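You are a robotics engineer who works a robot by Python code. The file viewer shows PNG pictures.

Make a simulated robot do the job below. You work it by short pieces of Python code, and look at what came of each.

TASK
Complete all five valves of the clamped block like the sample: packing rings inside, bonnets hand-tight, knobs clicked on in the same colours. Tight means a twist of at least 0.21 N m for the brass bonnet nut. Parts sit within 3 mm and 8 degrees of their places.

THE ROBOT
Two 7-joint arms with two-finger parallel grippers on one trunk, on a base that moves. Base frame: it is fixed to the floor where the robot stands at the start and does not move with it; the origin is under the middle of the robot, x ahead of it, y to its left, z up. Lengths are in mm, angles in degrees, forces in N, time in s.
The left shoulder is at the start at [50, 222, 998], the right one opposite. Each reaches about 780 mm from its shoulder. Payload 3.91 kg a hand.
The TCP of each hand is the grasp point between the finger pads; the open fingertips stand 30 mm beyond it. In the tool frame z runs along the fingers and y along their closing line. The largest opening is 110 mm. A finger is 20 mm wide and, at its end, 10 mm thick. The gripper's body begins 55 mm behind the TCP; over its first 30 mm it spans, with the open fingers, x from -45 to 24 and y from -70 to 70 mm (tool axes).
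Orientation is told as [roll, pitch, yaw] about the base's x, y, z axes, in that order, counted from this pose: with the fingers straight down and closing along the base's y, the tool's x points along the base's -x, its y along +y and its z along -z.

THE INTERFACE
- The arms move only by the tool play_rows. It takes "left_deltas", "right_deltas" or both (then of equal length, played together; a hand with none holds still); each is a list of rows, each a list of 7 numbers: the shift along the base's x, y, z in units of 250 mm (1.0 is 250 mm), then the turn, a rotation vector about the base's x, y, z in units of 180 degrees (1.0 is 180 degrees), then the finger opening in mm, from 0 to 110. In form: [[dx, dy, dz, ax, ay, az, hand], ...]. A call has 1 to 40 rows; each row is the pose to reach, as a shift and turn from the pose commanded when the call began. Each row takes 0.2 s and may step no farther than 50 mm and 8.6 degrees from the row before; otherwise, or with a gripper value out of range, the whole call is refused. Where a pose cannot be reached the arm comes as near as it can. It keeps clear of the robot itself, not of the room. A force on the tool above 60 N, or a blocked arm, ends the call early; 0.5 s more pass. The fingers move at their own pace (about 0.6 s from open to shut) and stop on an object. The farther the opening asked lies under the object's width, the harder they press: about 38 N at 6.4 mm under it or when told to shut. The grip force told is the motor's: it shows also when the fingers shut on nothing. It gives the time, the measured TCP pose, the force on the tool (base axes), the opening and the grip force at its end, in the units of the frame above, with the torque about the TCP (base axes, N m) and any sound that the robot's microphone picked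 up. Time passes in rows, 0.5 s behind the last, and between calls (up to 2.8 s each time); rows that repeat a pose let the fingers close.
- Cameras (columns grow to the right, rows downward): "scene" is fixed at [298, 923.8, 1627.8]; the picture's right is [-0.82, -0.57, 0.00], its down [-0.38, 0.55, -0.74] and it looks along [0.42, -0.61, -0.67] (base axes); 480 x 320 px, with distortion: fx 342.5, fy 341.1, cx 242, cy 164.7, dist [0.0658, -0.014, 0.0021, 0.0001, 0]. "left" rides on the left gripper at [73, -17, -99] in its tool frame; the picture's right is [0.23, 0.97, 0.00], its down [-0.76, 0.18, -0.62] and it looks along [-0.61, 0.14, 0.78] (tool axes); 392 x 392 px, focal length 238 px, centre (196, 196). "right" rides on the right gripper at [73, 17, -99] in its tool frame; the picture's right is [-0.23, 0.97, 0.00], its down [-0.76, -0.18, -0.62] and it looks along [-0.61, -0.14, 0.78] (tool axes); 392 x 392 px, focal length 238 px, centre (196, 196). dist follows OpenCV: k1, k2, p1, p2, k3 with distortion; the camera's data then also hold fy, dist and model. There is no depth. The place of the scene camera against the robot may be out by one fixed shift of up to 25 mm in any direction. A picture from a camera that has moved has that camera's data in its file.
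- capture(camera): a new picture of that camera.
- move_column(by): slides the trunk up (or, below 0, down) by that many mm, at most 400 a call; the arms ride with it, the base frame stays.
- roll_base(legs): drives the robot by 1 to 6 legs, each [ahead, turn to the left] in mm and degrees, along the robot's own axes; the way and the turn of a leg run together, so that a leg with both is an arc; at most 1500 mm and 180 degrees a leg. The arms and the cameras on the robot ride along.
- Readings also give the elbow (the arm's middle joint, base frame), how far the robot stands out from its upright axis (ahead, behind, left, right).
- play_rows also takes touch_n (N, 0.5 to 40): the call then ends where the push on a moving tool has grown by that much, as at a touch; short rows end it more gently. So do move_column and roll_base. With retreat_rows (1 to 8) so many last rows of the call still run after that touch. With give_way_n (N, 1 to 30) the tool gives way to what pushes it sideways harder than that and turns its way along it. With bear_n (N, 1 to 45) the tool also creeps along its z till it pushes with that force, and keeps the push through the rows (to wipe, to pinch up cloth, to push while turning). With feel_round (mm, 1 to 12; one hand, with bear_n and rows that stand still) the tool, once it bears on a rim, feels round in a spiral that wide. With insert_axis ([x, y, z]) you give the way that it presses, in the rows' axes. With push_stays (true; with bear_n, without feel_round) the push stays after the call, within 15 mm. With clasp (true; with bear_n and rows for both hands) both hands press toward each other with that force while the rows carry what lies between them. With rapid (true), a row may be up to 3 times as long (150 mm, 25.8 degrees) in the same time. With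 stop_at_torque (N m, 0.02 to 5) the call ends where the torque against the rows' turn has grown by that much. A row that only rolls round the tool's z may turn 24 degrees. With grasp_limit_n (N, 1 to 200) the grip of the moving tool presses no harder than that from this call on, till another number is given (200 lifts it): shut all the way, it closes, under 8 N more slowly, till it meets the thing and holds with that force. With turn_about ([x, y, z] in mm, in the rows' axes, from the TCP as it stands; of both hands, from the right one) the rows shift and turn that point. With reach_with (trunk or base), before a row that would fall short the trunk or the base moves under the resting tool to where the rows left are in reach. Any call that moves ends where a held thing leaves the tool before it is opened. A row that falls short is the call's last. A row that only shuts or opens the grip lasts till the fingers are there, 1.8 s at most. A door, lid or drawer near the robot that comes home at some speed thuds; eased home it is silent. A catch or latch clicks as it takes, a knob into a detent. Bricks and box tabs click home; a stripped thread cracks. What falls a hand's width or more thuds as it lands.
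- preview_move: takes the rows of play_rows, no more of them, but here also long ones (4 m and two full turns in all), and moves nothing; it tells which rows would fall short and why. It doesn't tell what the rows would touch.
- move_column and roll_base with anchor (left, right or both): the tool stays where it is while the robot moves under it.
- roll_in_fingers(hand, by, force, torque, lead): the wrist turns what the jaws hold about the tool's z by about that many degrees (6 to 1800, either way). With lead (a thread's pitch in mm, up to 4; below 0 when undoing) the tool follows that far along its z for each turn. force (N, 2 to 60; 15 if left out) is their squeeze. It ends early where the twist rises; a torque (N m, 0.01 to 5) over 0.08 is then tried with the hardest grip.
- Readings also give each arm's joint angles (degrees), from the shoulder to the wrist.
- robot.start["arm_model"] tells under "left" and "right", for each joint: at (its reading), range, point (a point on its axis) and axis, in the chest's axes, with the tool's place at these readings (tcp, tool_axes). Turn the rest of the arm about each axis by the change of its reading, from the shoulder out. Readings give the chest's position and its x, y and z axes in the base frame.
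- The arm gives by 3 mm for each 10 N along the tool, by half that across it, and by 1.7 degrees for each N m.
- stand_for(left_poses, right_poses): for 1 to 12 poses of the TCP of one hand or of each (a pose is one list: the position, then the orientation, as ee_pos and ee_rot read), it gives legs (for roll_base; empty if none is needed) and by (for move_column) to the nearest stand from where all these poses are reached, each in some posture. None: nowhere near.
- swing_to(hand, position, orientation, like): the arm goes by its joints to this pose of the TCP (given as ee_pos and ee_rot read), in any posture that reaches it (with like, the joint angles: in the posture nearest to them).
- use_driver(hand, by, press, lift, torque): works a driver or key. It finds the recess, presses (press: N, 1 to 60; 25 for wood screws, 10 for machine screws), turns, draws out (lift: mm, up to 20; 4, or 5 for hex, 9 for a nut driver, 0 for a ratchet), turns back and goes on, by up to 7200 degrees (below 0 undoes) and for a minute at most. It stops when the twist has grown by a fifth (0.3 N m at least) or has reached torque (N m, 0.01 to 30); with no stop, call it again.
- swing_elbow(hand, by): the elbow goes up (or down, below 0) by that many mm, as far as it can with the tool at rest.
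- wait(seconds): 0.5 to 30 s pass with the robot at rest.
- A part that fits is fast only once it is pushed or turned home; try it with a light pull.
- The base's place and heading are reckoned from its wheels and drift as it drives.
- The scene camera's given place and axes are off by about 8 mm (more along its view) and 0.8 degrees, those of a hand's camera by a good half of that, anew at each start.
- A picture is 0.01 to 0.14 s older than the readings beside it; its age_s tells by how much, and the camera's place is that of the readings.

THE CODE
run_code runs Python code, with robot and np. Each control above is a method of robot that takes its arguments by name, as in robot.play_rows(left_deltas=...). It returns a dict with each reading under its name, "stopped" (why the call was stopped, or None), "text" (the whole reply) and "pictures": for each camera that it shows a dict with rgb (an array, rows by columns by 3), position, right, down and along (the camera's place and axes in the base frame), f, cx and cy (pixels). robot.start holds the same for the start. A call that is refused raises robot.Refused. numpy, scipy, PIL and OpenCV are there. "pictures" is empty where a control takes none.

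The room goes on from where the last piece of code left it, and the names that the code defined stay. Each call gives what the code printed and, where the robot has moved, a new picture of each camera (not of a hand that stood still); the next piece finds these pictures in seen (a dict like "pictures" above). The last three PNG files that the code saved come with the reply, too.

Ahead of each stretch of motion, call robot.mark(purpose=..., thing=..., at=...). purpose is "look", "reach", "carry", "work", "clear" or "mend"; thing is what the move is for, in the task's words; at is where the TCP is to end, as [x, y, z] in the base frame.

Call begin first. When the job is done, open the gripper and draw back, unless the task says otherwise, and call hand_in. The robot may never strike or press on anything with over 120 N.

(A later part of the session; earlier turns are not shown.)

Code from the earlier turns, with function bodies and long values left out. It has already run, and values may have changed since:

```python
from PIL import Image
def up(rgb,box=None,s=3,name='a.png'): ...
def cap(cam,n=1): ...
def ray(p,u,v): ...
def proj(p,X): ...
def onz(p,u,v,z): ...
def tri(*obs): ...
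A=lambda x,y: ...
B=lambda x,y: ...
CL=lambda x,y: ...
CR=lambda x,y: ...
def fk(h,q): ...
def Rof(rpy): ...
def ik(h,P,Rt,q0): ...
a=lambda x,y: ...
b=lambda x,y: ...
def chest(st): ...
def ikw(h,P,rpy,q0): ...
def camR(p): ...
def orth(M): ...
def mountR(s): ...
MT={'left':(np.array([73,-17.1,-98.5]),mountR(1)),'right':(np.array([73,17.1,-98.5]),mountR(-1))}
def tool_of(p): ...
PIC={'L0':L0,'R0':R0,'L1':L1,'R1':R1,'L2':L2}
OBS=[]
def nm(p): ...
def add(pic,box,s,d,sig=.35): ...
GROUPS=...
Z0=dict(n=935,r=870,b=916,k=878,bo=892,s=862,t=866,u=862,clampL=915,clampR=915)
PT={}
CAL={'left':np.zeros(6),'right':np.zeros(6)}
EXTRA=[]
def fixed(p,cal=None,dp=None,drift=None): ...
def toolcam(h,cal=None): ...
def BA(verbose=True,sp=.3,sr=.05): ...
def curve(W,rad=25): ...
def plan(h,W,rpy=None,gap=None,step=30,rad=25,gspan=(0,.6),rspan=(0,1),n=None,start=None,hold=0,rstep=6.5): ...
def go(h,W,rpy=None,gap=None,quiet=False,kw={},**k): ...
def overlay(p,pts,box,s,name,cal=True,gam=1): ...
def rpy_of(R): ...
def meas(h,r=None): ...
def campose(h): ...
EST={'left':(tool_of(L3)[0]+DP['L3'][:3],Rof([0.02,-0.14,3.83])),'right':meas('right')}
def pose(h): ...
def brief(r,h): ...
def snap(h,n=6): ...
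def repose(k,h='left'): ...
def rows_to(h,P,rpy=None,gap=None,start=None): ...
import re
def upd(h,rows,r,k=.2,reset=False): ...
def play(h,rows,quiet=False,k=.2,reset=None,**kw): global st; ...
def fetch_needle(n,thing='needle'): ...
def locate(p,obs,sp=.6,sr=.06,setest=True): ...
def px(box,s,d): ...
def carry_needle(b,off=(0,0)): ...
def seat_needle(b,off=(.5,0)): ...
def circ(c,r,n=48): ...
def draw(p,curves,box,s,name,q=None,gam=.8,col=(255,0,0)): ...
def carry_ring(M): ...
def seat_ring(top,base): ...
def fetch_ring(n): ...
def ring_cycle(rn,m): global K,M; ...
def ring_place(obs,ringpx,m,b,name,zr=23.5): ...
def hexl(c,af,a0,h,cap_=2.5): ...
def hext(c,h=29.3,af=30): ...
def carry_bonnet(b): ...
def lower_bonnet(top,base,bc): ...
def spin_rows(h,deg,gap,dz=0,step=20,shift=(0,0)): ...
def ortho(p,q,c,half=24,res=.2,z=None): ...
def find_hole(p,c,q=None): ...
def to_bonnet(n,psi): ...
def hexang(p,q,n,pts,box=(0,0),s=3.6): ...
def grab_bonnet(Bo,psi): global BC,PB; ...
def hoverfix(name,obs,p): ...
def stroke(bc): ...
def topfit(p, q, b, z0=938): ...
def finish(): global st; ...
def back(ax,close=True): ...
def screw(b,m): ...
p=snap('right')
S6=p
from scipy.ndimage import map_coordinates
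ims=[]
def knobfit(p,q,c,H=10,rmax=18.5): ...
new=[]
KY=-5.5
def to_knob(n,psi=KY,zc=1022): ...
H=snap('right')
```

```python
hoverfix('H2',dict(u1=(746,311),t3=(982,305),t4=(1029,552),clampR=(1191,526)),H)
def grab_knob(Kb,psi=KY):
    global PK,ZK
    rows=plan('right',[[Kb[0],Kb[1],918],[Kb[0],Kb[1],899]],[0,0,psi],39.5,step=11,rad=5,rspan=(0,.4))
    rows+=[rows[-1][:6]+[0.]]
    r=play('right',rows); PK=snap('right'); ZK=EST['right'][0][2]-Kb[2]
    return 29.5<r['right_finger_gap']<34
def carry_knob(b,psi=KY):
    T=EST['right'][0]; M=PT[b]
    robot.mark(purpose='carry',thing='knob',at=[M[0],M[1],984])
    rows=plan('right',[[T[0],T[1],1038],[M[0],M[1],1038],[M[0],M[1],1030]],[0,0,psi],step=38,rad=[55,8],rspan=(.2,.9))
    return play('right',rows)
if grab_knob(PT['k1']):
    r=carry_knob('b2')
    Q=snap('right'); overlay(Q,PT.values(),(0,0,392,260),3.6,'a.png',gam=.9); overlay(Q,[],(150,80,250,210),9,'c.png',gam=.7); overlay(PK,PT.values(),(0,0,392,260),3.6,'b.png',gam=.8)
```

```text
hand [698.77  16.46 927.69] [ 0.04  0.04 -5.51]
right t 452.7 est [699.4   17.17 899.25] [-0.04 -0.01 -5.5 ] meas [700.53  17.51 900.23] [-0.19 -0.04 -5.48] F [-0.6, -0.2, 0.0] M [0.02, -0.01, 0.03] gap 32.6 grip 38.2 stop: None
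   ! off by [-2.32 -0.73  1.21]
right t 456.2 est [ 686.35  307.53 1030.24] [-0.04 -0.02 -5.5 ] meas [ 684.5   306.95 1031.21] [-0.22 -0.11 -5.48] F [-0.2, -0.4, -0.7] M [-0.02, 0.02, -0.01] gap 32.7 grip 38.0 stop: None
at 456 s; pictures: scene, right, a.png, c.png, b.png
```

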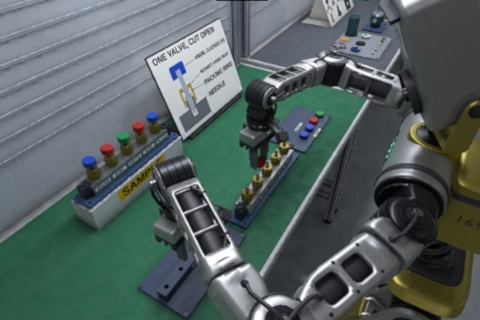

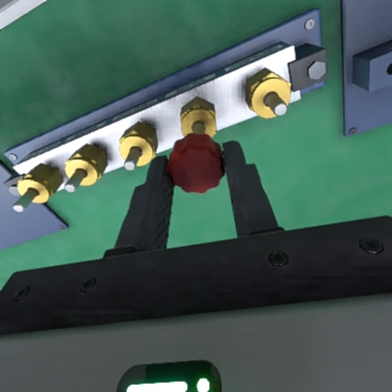

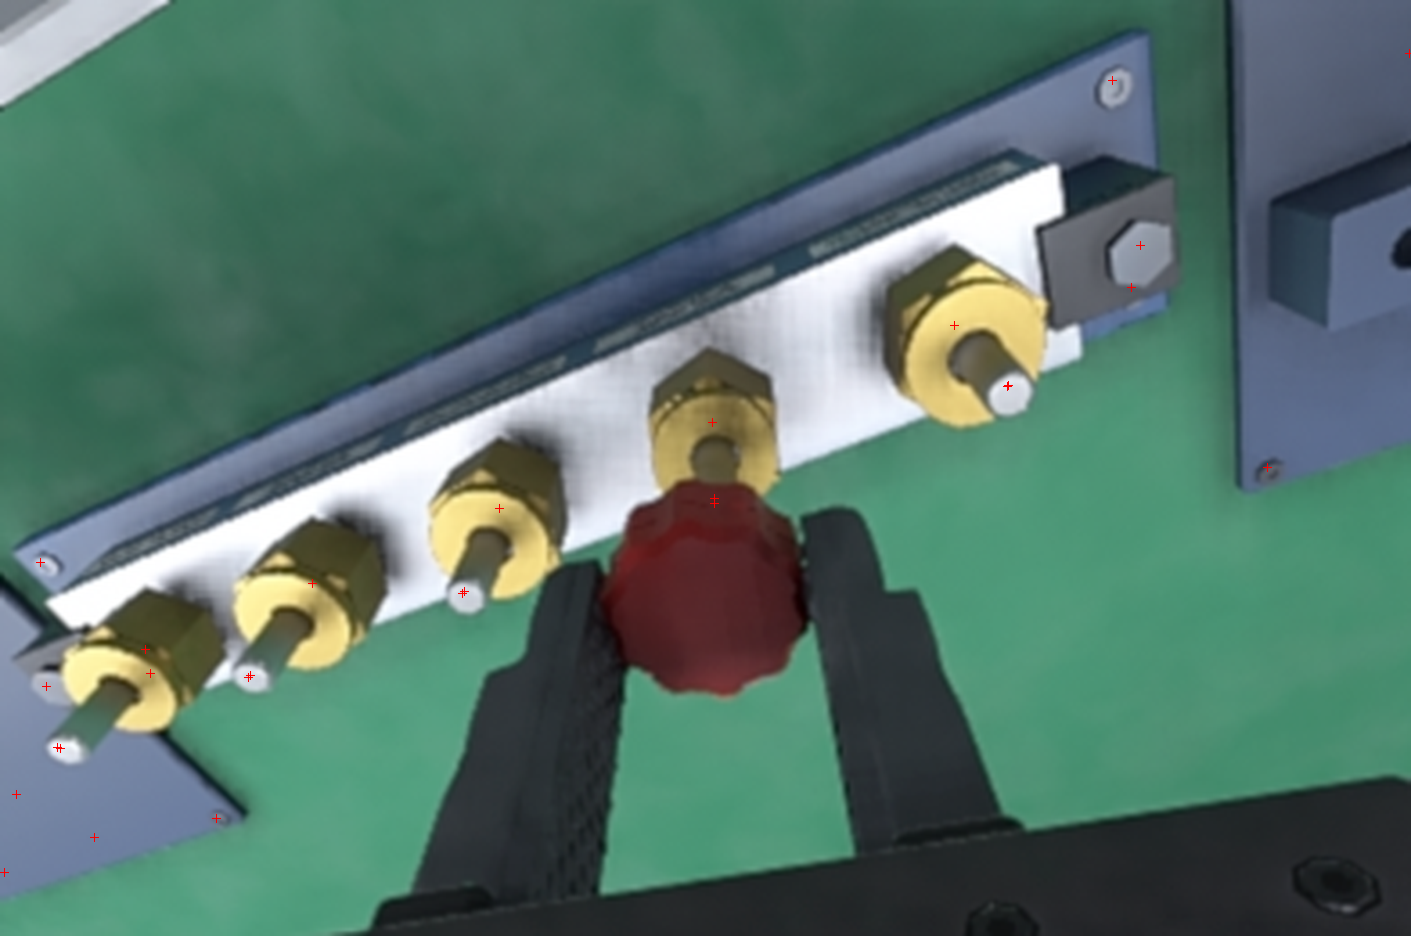

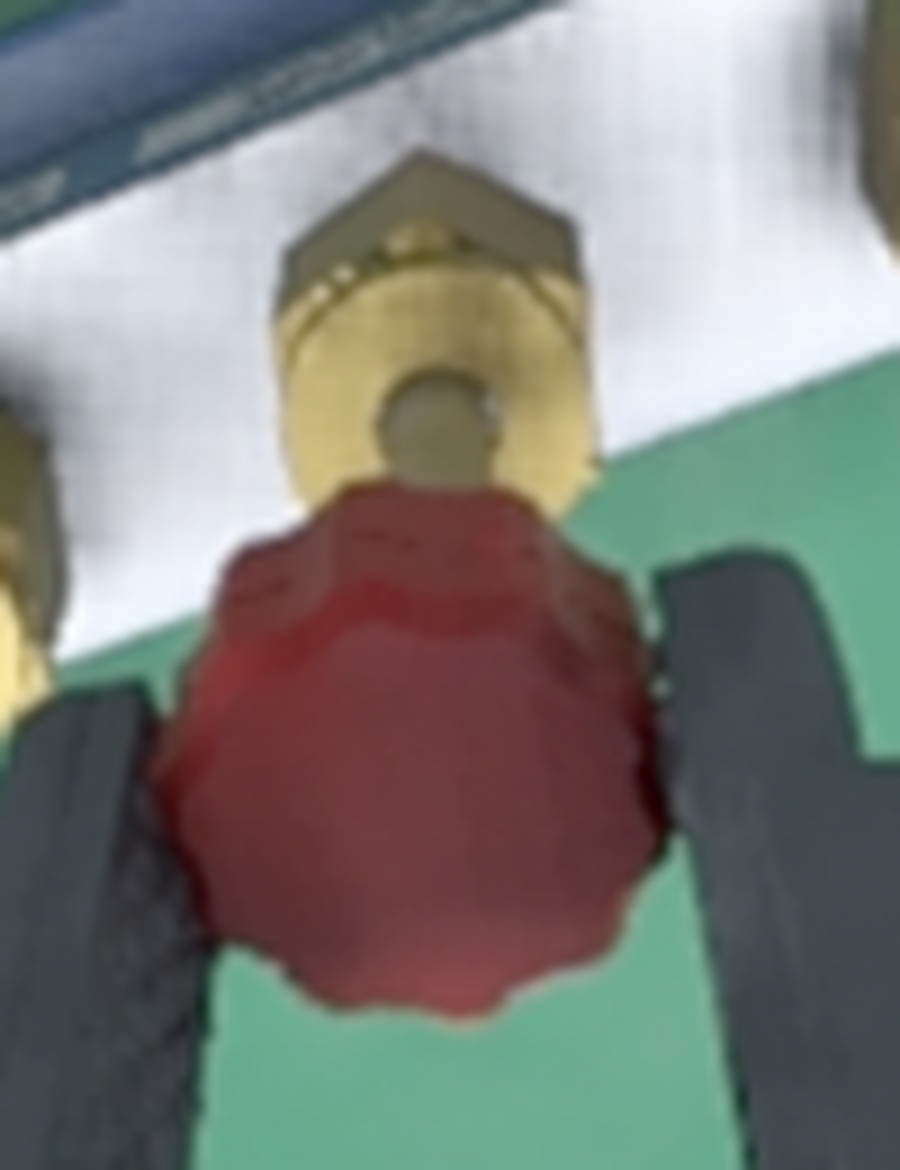

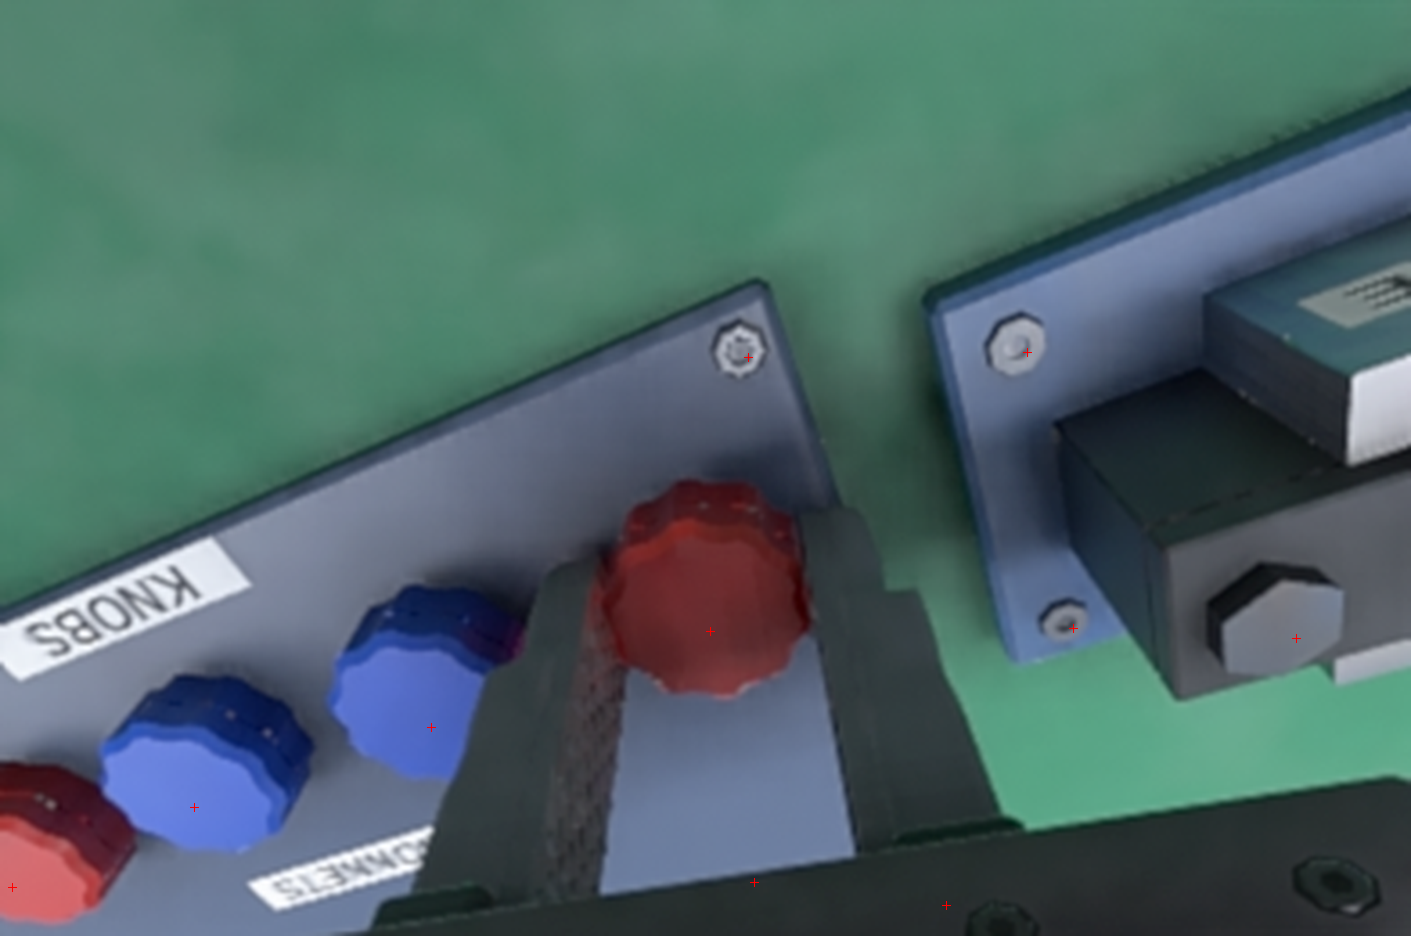

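```python
Z0['e']=962.9; GROUPS.append(['e1','e2','e3','e4','e5'])
EXTRA.append(lambda P:(P('e1')[2]-P('mm2')[2])/.3)
add('Q3',(0,0),3.6,dict(e2=(993,418),e1=(1313,346))); add('Q4',(0,0),3.6,dict(e2=(1316,335),e3=(997,405))); add('Q5',(0,0),3.6,dict(e3=(1314,355),e4=(995,426)))
add('Q2',(0,0),3.6,dict(e1=(1006,412))); add('S2',(0,0),3.6,dict(e1=(1196,685))); add('S3',(0,0),3.6,dict(e2=(709,775))); add('S5',(0,0),3.6,dict(e4=(1167,616))); add('S6',(0,0),3.6,dict(e4=(649,262),e5=(713,760)))
PIC['PK1']=PK; add('PK1',(0,0),3.6,dict(u1=(739,349),t3=(1016,346),t4=(1063,621),clampR=(1282,626)))
hoverfix('U1',dict(t1=(1115,87),s2=(1269,472),t3=(48,565),u3=(222,818),clampL=(1143,254),e1=(1011,395),e3=(467,597),e4=(252,677),e5=(67,751)),Q)
for i in range(1,6): print(i,PT['e%d'%i],PT['e%d'%i]-PT['b%d'%i])
Tg,Rg_=repose('PK1'); print('at grip',Tg,'knob before grip in tool',Rg_.T@(PT['k1']-Tg))
def lobes(c,r0,amp,ph,n=200):
    t=np.linspace(0,2*np.pi,n); r=r0+amp*np.cos(10*(t-np.radians(ph))); return np.array(c)+np.c_[r*np.cos(t),r*np.sin(t),0*t]
ZK=Tg[2]-PT['k1'][2]; tr=toolcam('right')
o=knobfit(Q,tr,np.array([0,0,ZK])); print(o); KC=o[0]
draw(Q,[lobes(KC,14.45,.6,o[3]),lobes(KC+[0,0,17],15.9,.6,o[3])],(155,120,240,205),11,'a.png',tr,gam=.6,col=(255,255,0))
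```

```text
hand [ 684.34  307.01 1030.71] [-0.13 -0.06 -5.48]
1 [683.07 367.61 963.65] [-0.15  0.09 43.67]
2 [686.72 307.25 963.65] [-0.11 -0.42 43.67]
3 [689.94 247.64 963.65] [-0.5  -0.19 43.66]
4 [693.51 187.88 963.64] [-0.5  -0.07 43.65]
5 [698.04 127.84 963.65] [ 0.5  -0.2  43.66]
at grip [700.4   18.08 900.45] knob before grip in tool [ 1.21 -1.19 17.15]
(array([ 1.79, -0.28, 17.15]), np.float64(14.18), np.float64(0.51), np.float64(-0.1), 144)
at 456 s; pictures: a.png
```

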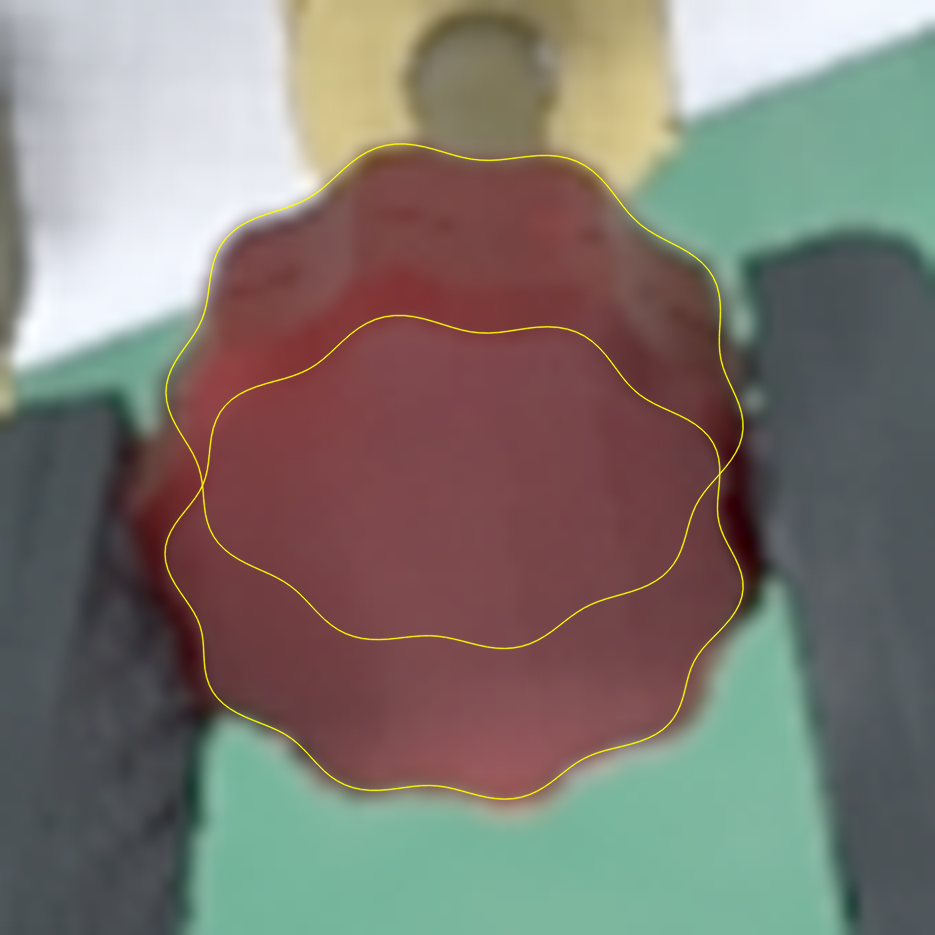

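```python
def lower_knob(e,kc,psi=KY):
    T,Rt=EST['right']; off=Rt@np.r_[kc[0],kc[1],0]; x,y=PT[e][:2]-off[:2]; zb=963.3+kc[2]+17
    zs=[z for z in zb+np.array([28,23,18,13,8,4,1,-1.5,-4,-6,-8,-10,-12,-14,-16]) if z<T[2]-2]
    r=play('right',rows_to('right',[[x,y,z] for z in zs],[0,0,psi]),touch_n=4)
    print('needle in knob by',round(zb-EST['right'][0][2],1)); return zb-EST['right'][0][2]
KC=np.array([1.3,-.1,17.15])
d=lower_knob('e2',KC)
p=snap('right'); overlay(p,PT.values(),(0,0,392,260),3.6,'a.png',gam=.8)
```

```text
right t 458.9 est [688.26 307.34 993.99] [-0.1   0.05 -5.48] meas [689.2  307.82 993.99] [-0.49  0.24 -5.41] F [-3.4, -3.2, -1.2] M [-0.11, 0.06, 0.01] gap 32.7 grip 37.8 stop: stopped in row 11 (right hand): the force on the tool changed by as much as was asked; the commanded pose now lies on the row's line, as far along as the tool got
needle in knob by 3.5
at 459 s; pictures: scene, right, a.png
```

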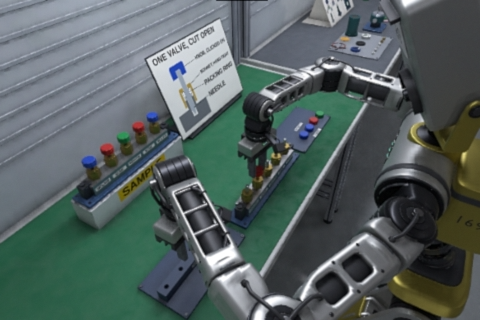

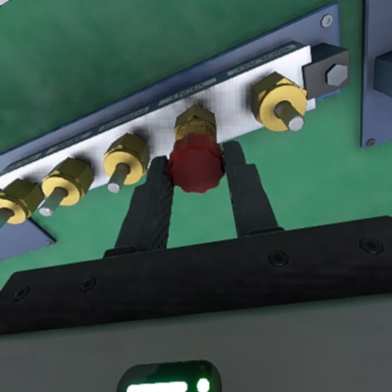

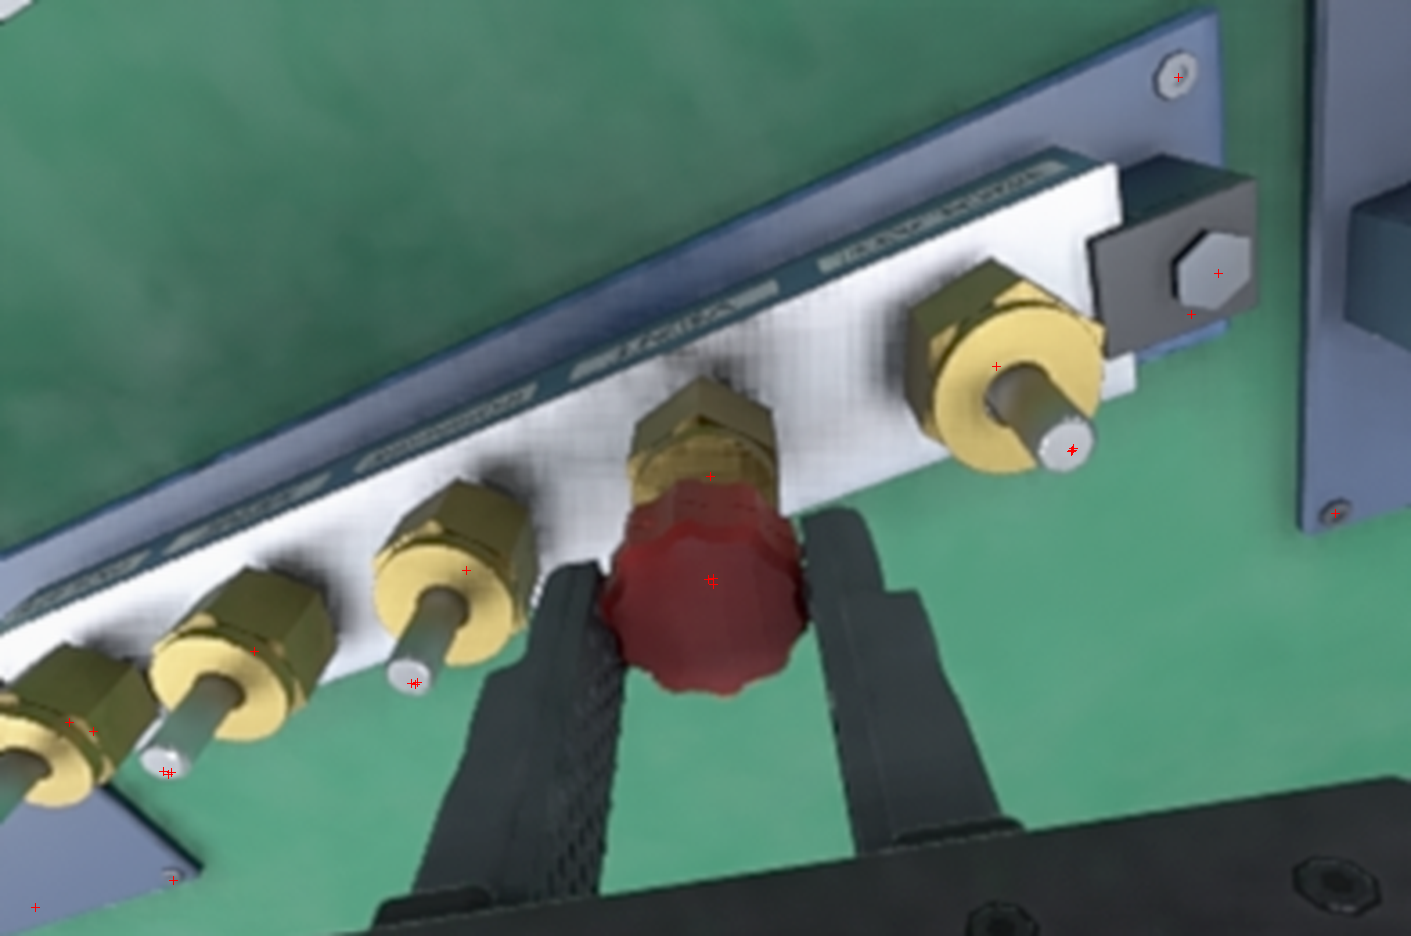

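```python
hoverfix('V1',dict(t1=(1177,75),s2=(1336,514),clampL=(1216,271),e1=(1066,446),e3=(410,676),e4=(162,763),u3=(172,876)),p)
T,Rt=EST['right']; print('knob axis',T+Rt@np.r_[KC[:2],0],PT['e2'])
robot.mark(purpose='work',thing='knob',at=[float(T[0]),float(T[1]),985])
rows=[[-.7/250,-.8/250,0,0,0,0,0.]]*7
r=play('right',rows,bear_n=20); print(r['text'][-600:])
p=snap('right'); overlay(p,PT.values(),(0,0,392,260),3.6,'a.png',gam=.8)
```

```text
hand [688.98 307.74 994.71] [-0.28  0.18 -5.38]
knob axis [687.68 307.76 994.72] [686.71 307.24 963.5 ]
right t 460.4 est [688.99 307.89 988.88] [-0.05 -0.09 -5.38] meas [688.99 307.89 988.88] [-0.05 -0.09 -5.38] F [-3.6, -2.3, 20.5] M [-0.16, 0.23, -0.01] gap 32.7 grip 38.3 stop: None
   > heard: snap
-5.4]
right_wrist_force: [-3.6, -2.3, 20.5]
right_mean force: [-3.33, -2.07, 14.53]
right_torque: [-0.16, 0.23, -0.01]
right_finger_gap: 32.7
right_gripper_force: 38.3
right_joint angles: [91.9, 6.3, -86.9, 84.9, -88.4, 93.5, -92.1]
right_elbow: [631.4, 24.9, 1159.5]
right joints allow a turn about the tool's z of: [260.0, -80.0]
trunk travel left (down, up): [-391.0, 92.0]
robot x, y, heading: [271.8, 233.8, 3.9]
stands out: [469.0, 293.0, 562.0, 293.0]
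chest position: [268.6, 236.1, 1148.8]
chest axes: [[0.9978, 0.0658, 0.0018], [-0.0658, 0.9978, 0.0004], [-0.0018, -0.0005, 1.0]]
heard: snap
at 460 s; pictures: scene, right, a.png
```

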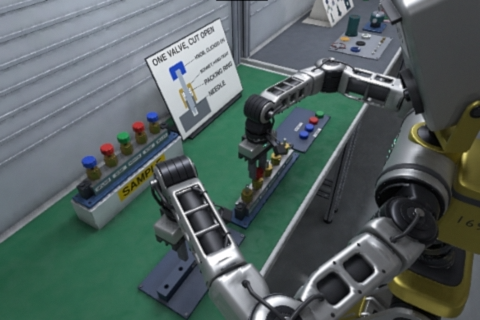

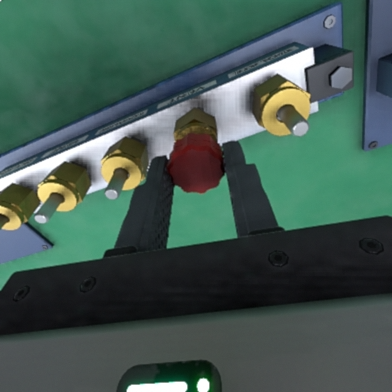

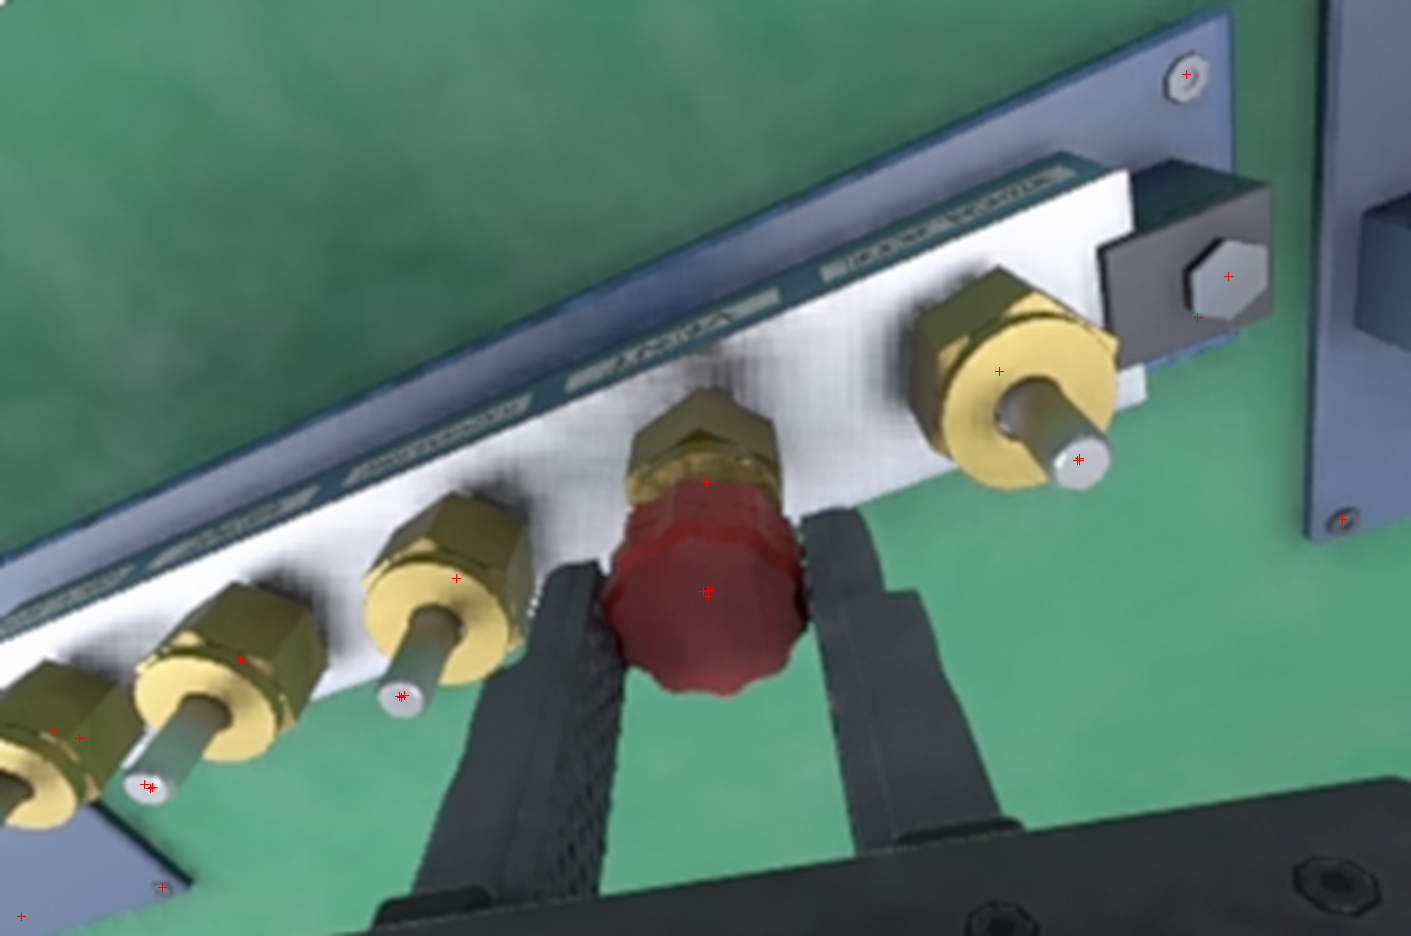

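```python
rows=[[-.3/250,-.2/250,z/250,0,0,0,0.] for z in (1,2,2,2)]
r=play('right',rows); print([l for l in r['text'].split('\n') if 'mean' in l or 'heard' in l])
```

```text
right t 461.3 est [688.77 307.74 990.48] [-0.06 -0.07 -5.35] meas [689.08 307.93 988.89] [-0.12 -0.   -5.25] F [-5.3, -3.6, 16.6] M [-0.12, 0.21, 0.0] gap 32.7 grip 37.9 stop: None
['left_mean force: [-0.19, -0.19, 0.36]', 'right_mean force: [-5.23, -4.01, 16.44]']
at 461 s; pictures: scene
```

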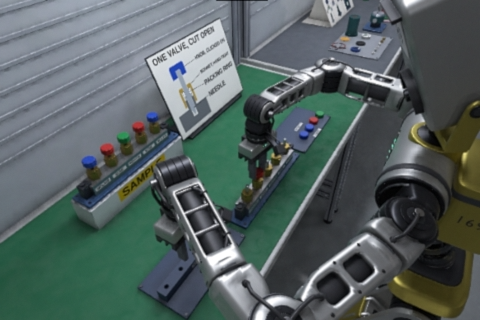

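```python
rows=[[-1.2*z/10/250,-1.*z/10/250,z/250,0,0,0,0.] for z in (3.5,7,10,10,10)]
r=play('right',rows,reset=True); print([l for l in r['text'].split('\n') if 'right_mean' in l or 'heard' in l or 'chest' in l])
p=snap('right'); overlay(p,PT.values(),(0,0,392,260),3.6,'a.png',gam=.8)
```

```text
right t 462.4 est [689.04 307.84 988.93] [-0.04 -0.09 -5.38] meas [689.04 307.84 988.93] [-0.04 -0.09 -5.38] F [0.7, 4.1, -7.2] M [0.06, -0.03, -0.01] gap 32.7 grip 38.0 stop: None
['right_mean force: [0.68, 3.76, -6.44]', 'chest position: [269.5, 238.5, 1148.2]', 'chest axes: [[0.9978, 0.0659, -0.0006], [-0.0659, 0.9978, -0.0005], [0.0005, 0.0006, 1.0]]']
at 462 s; pictures: scene, a.png
```

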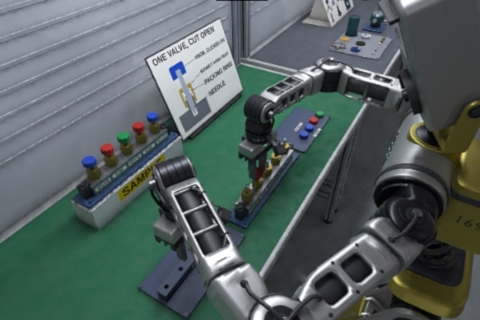

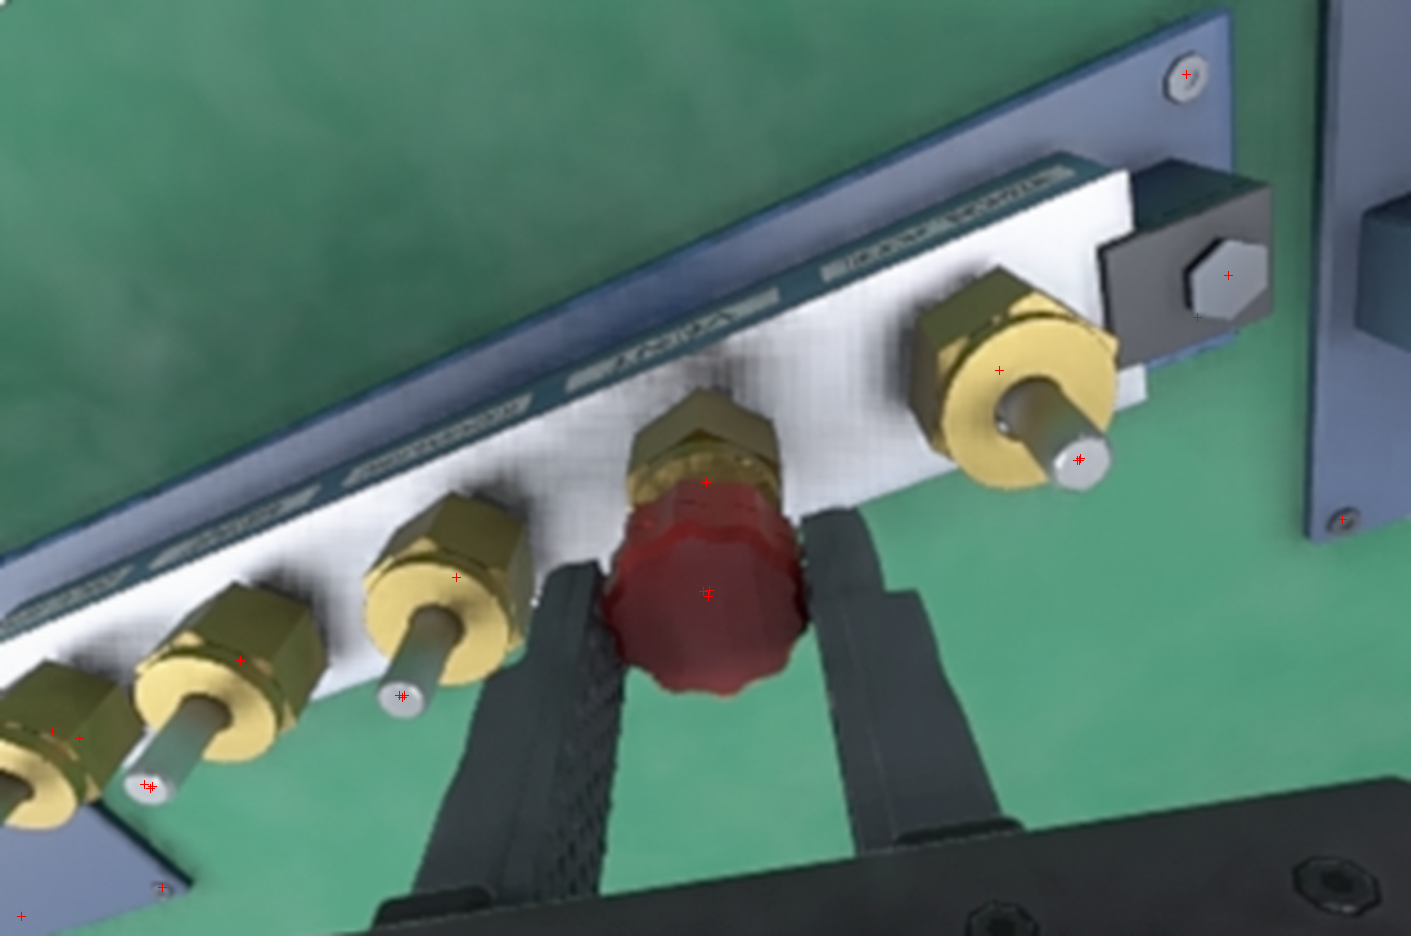

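```python
def release_knob():
    T=EST['right'][0]
    robot.mark(purpose='clear',thing='knob',at=[float(T[0]),float(T[1]),1022])
    play('right',[[0,0,0,0,0,0,42.]],quiet=True,reset=True)
release_knob()
r=to_knob('k2',zc=1030)
H=snap('right'); overlay(H,PT.values(),(0,0,392,260),3.6,'a.png',gam=.8)
for k in ('k2','k3','k4'): print(k,PT[k],*knobfit(H,fixed(H),PT[k]))
```

```text
! off by [-0.62 -2.64  3.68]
right t 467.5 est [702.21 -35.54 928.74] [-0.01  0.04 -5.48] meas [701.71 -37.65 931.68] [-0.07  0.2  -5.39] F [0.1, -0.2, -0.6] M [-0.01, 0.02, -0.03] gap 40.7 grip 0.2 stop: None
k2 [702.34 -35.01 883.32] [700.17 -32.41 883.32] 15.37 0.53 -7.7 146
k3 [705.51 -86.86 883.32] [704.17 -84.32 883.32] 13.99 0.51 -6.4 99
k4 [ 712.41 -137.35  883.33] [ 711.09 -133.86  883.33] 14.06 0.56 -8.8 154
at 468 s; pictures: scene, right, a.png
```

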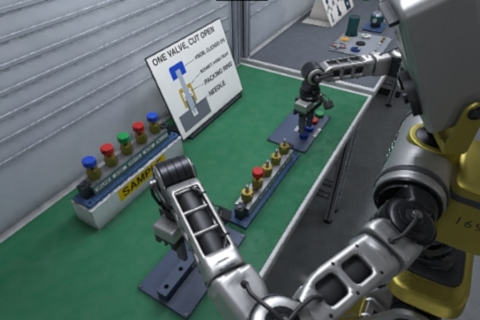

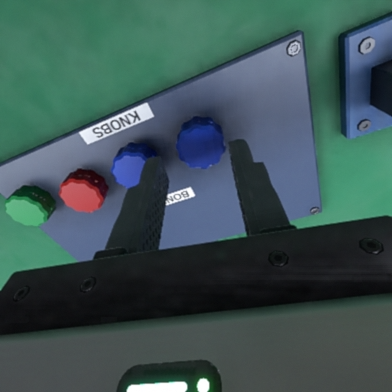

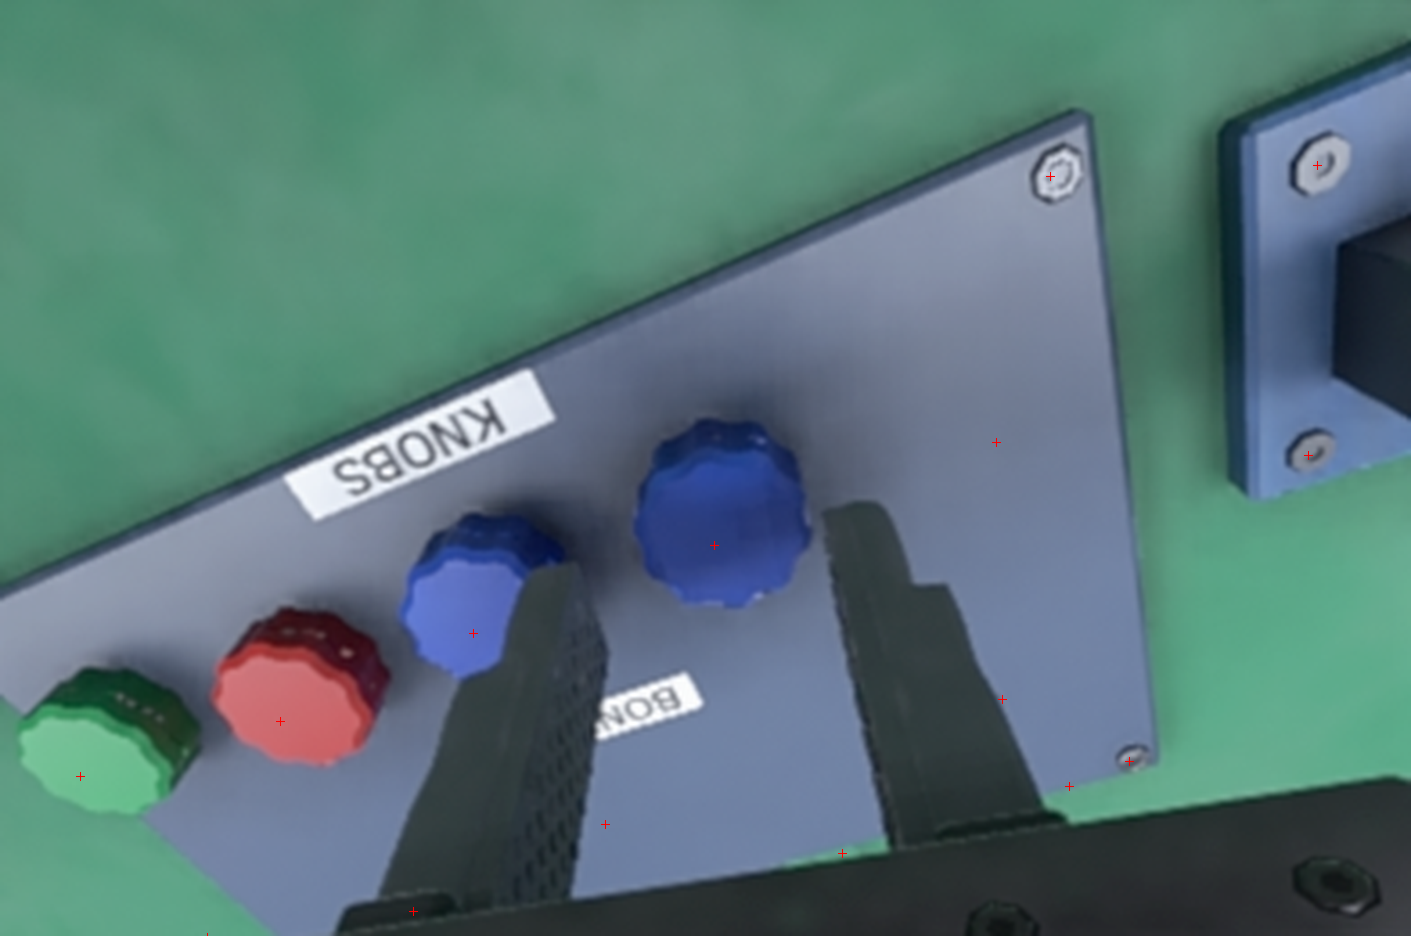

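```python
def loc(p,obs,knobs=()):
    o=px((0,0),3.6,obs); q=fixed(p)
    for k in knobs: o[k]=tuple(proj(q,knobfit(p,q,PT[k])[0]))
    T,Rt=locate(p,o,sp=3,sr=.15); print('hand',T,rpy_of(Rt))
    t,Rm=MT[p['hand']]; R=Rt@Rm; p.update(position=T+Rt@t,right=R[:,0],down=R[:,1],along=R[:,2])
loc(H,dict(u1=(1059,173),t3=(1324,164),t4=(1313,451),u3=(1133,758)),('k4','k5'))
print(knobfit(H,fixed(H),PT['k2']),PT['k2'])
def knob_cycle(k,b,psi=KY):
    global Q
    if grab_knob(PT[k],psi):
        r=carry_knob(b)
        Q=snap('right'); overlay(Q,PT.values(),(0,0,392,260),3.6,'a.png',gam=.9); overlay(PK,PT.values(),(0,0,392,260),3.6,'b.png',gam=.8)
        o=knobfit(Q,toolcam('right'),np.array([0,0,ZK])); print(o)
        draw(Q,[lobes([0,0,ZK],14.45,.6,0),lobes([0,0,ZK+17],15.9,.6,0)],(155,120,240,205),11,'c.png',toolcam('right'),gam=.6,col=(255,255,0))
knob_cycle('k2','b1')
```

```text
locate [-0.21 -1.73  1.74 -0.06  0.05  0.14] rms px 0.16
hand [702.   -37.27 930.48] [-0.08  0.08 -5.34]
(array([700.74, -34.44, 883.32]), np.float64(15.56), np.float64(0.54), np.float64(-7.6), 147) [702.34 -35.01 883.32]
right t 469.1 est [702.35 -34.76 898.88] [ 0.03  0.02 -5.54] meas [702.39 -33.74 898.38] [ 0.13  0.1  -5.69] F [-0.9, 0.3, 0.3] M [0.02, -0.01, 0.0] gap 32.7 grip 38.2 stop: None
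   ! off by [-1.45  2.63 -2.01]
right t 473.3 est [ 682.91  368.01 1029.6 ] [ 0.02  0.03 -5.52] meas [ 681.75  370.11 1027.99] [ 0.08  0.13 -5.61] F [0.9, 0.4, 0.3] M [0.01, 0.01, 0.01] gap 32.7 grip 38.1 stop: None
(array([ 0.05, -0.3 , 15.56]), np.float64(14.29), np.float64(0.39), np.float64(-0.4), 138)
at 473 s; pictures: scene, right, a.png, b.png, c.png
```

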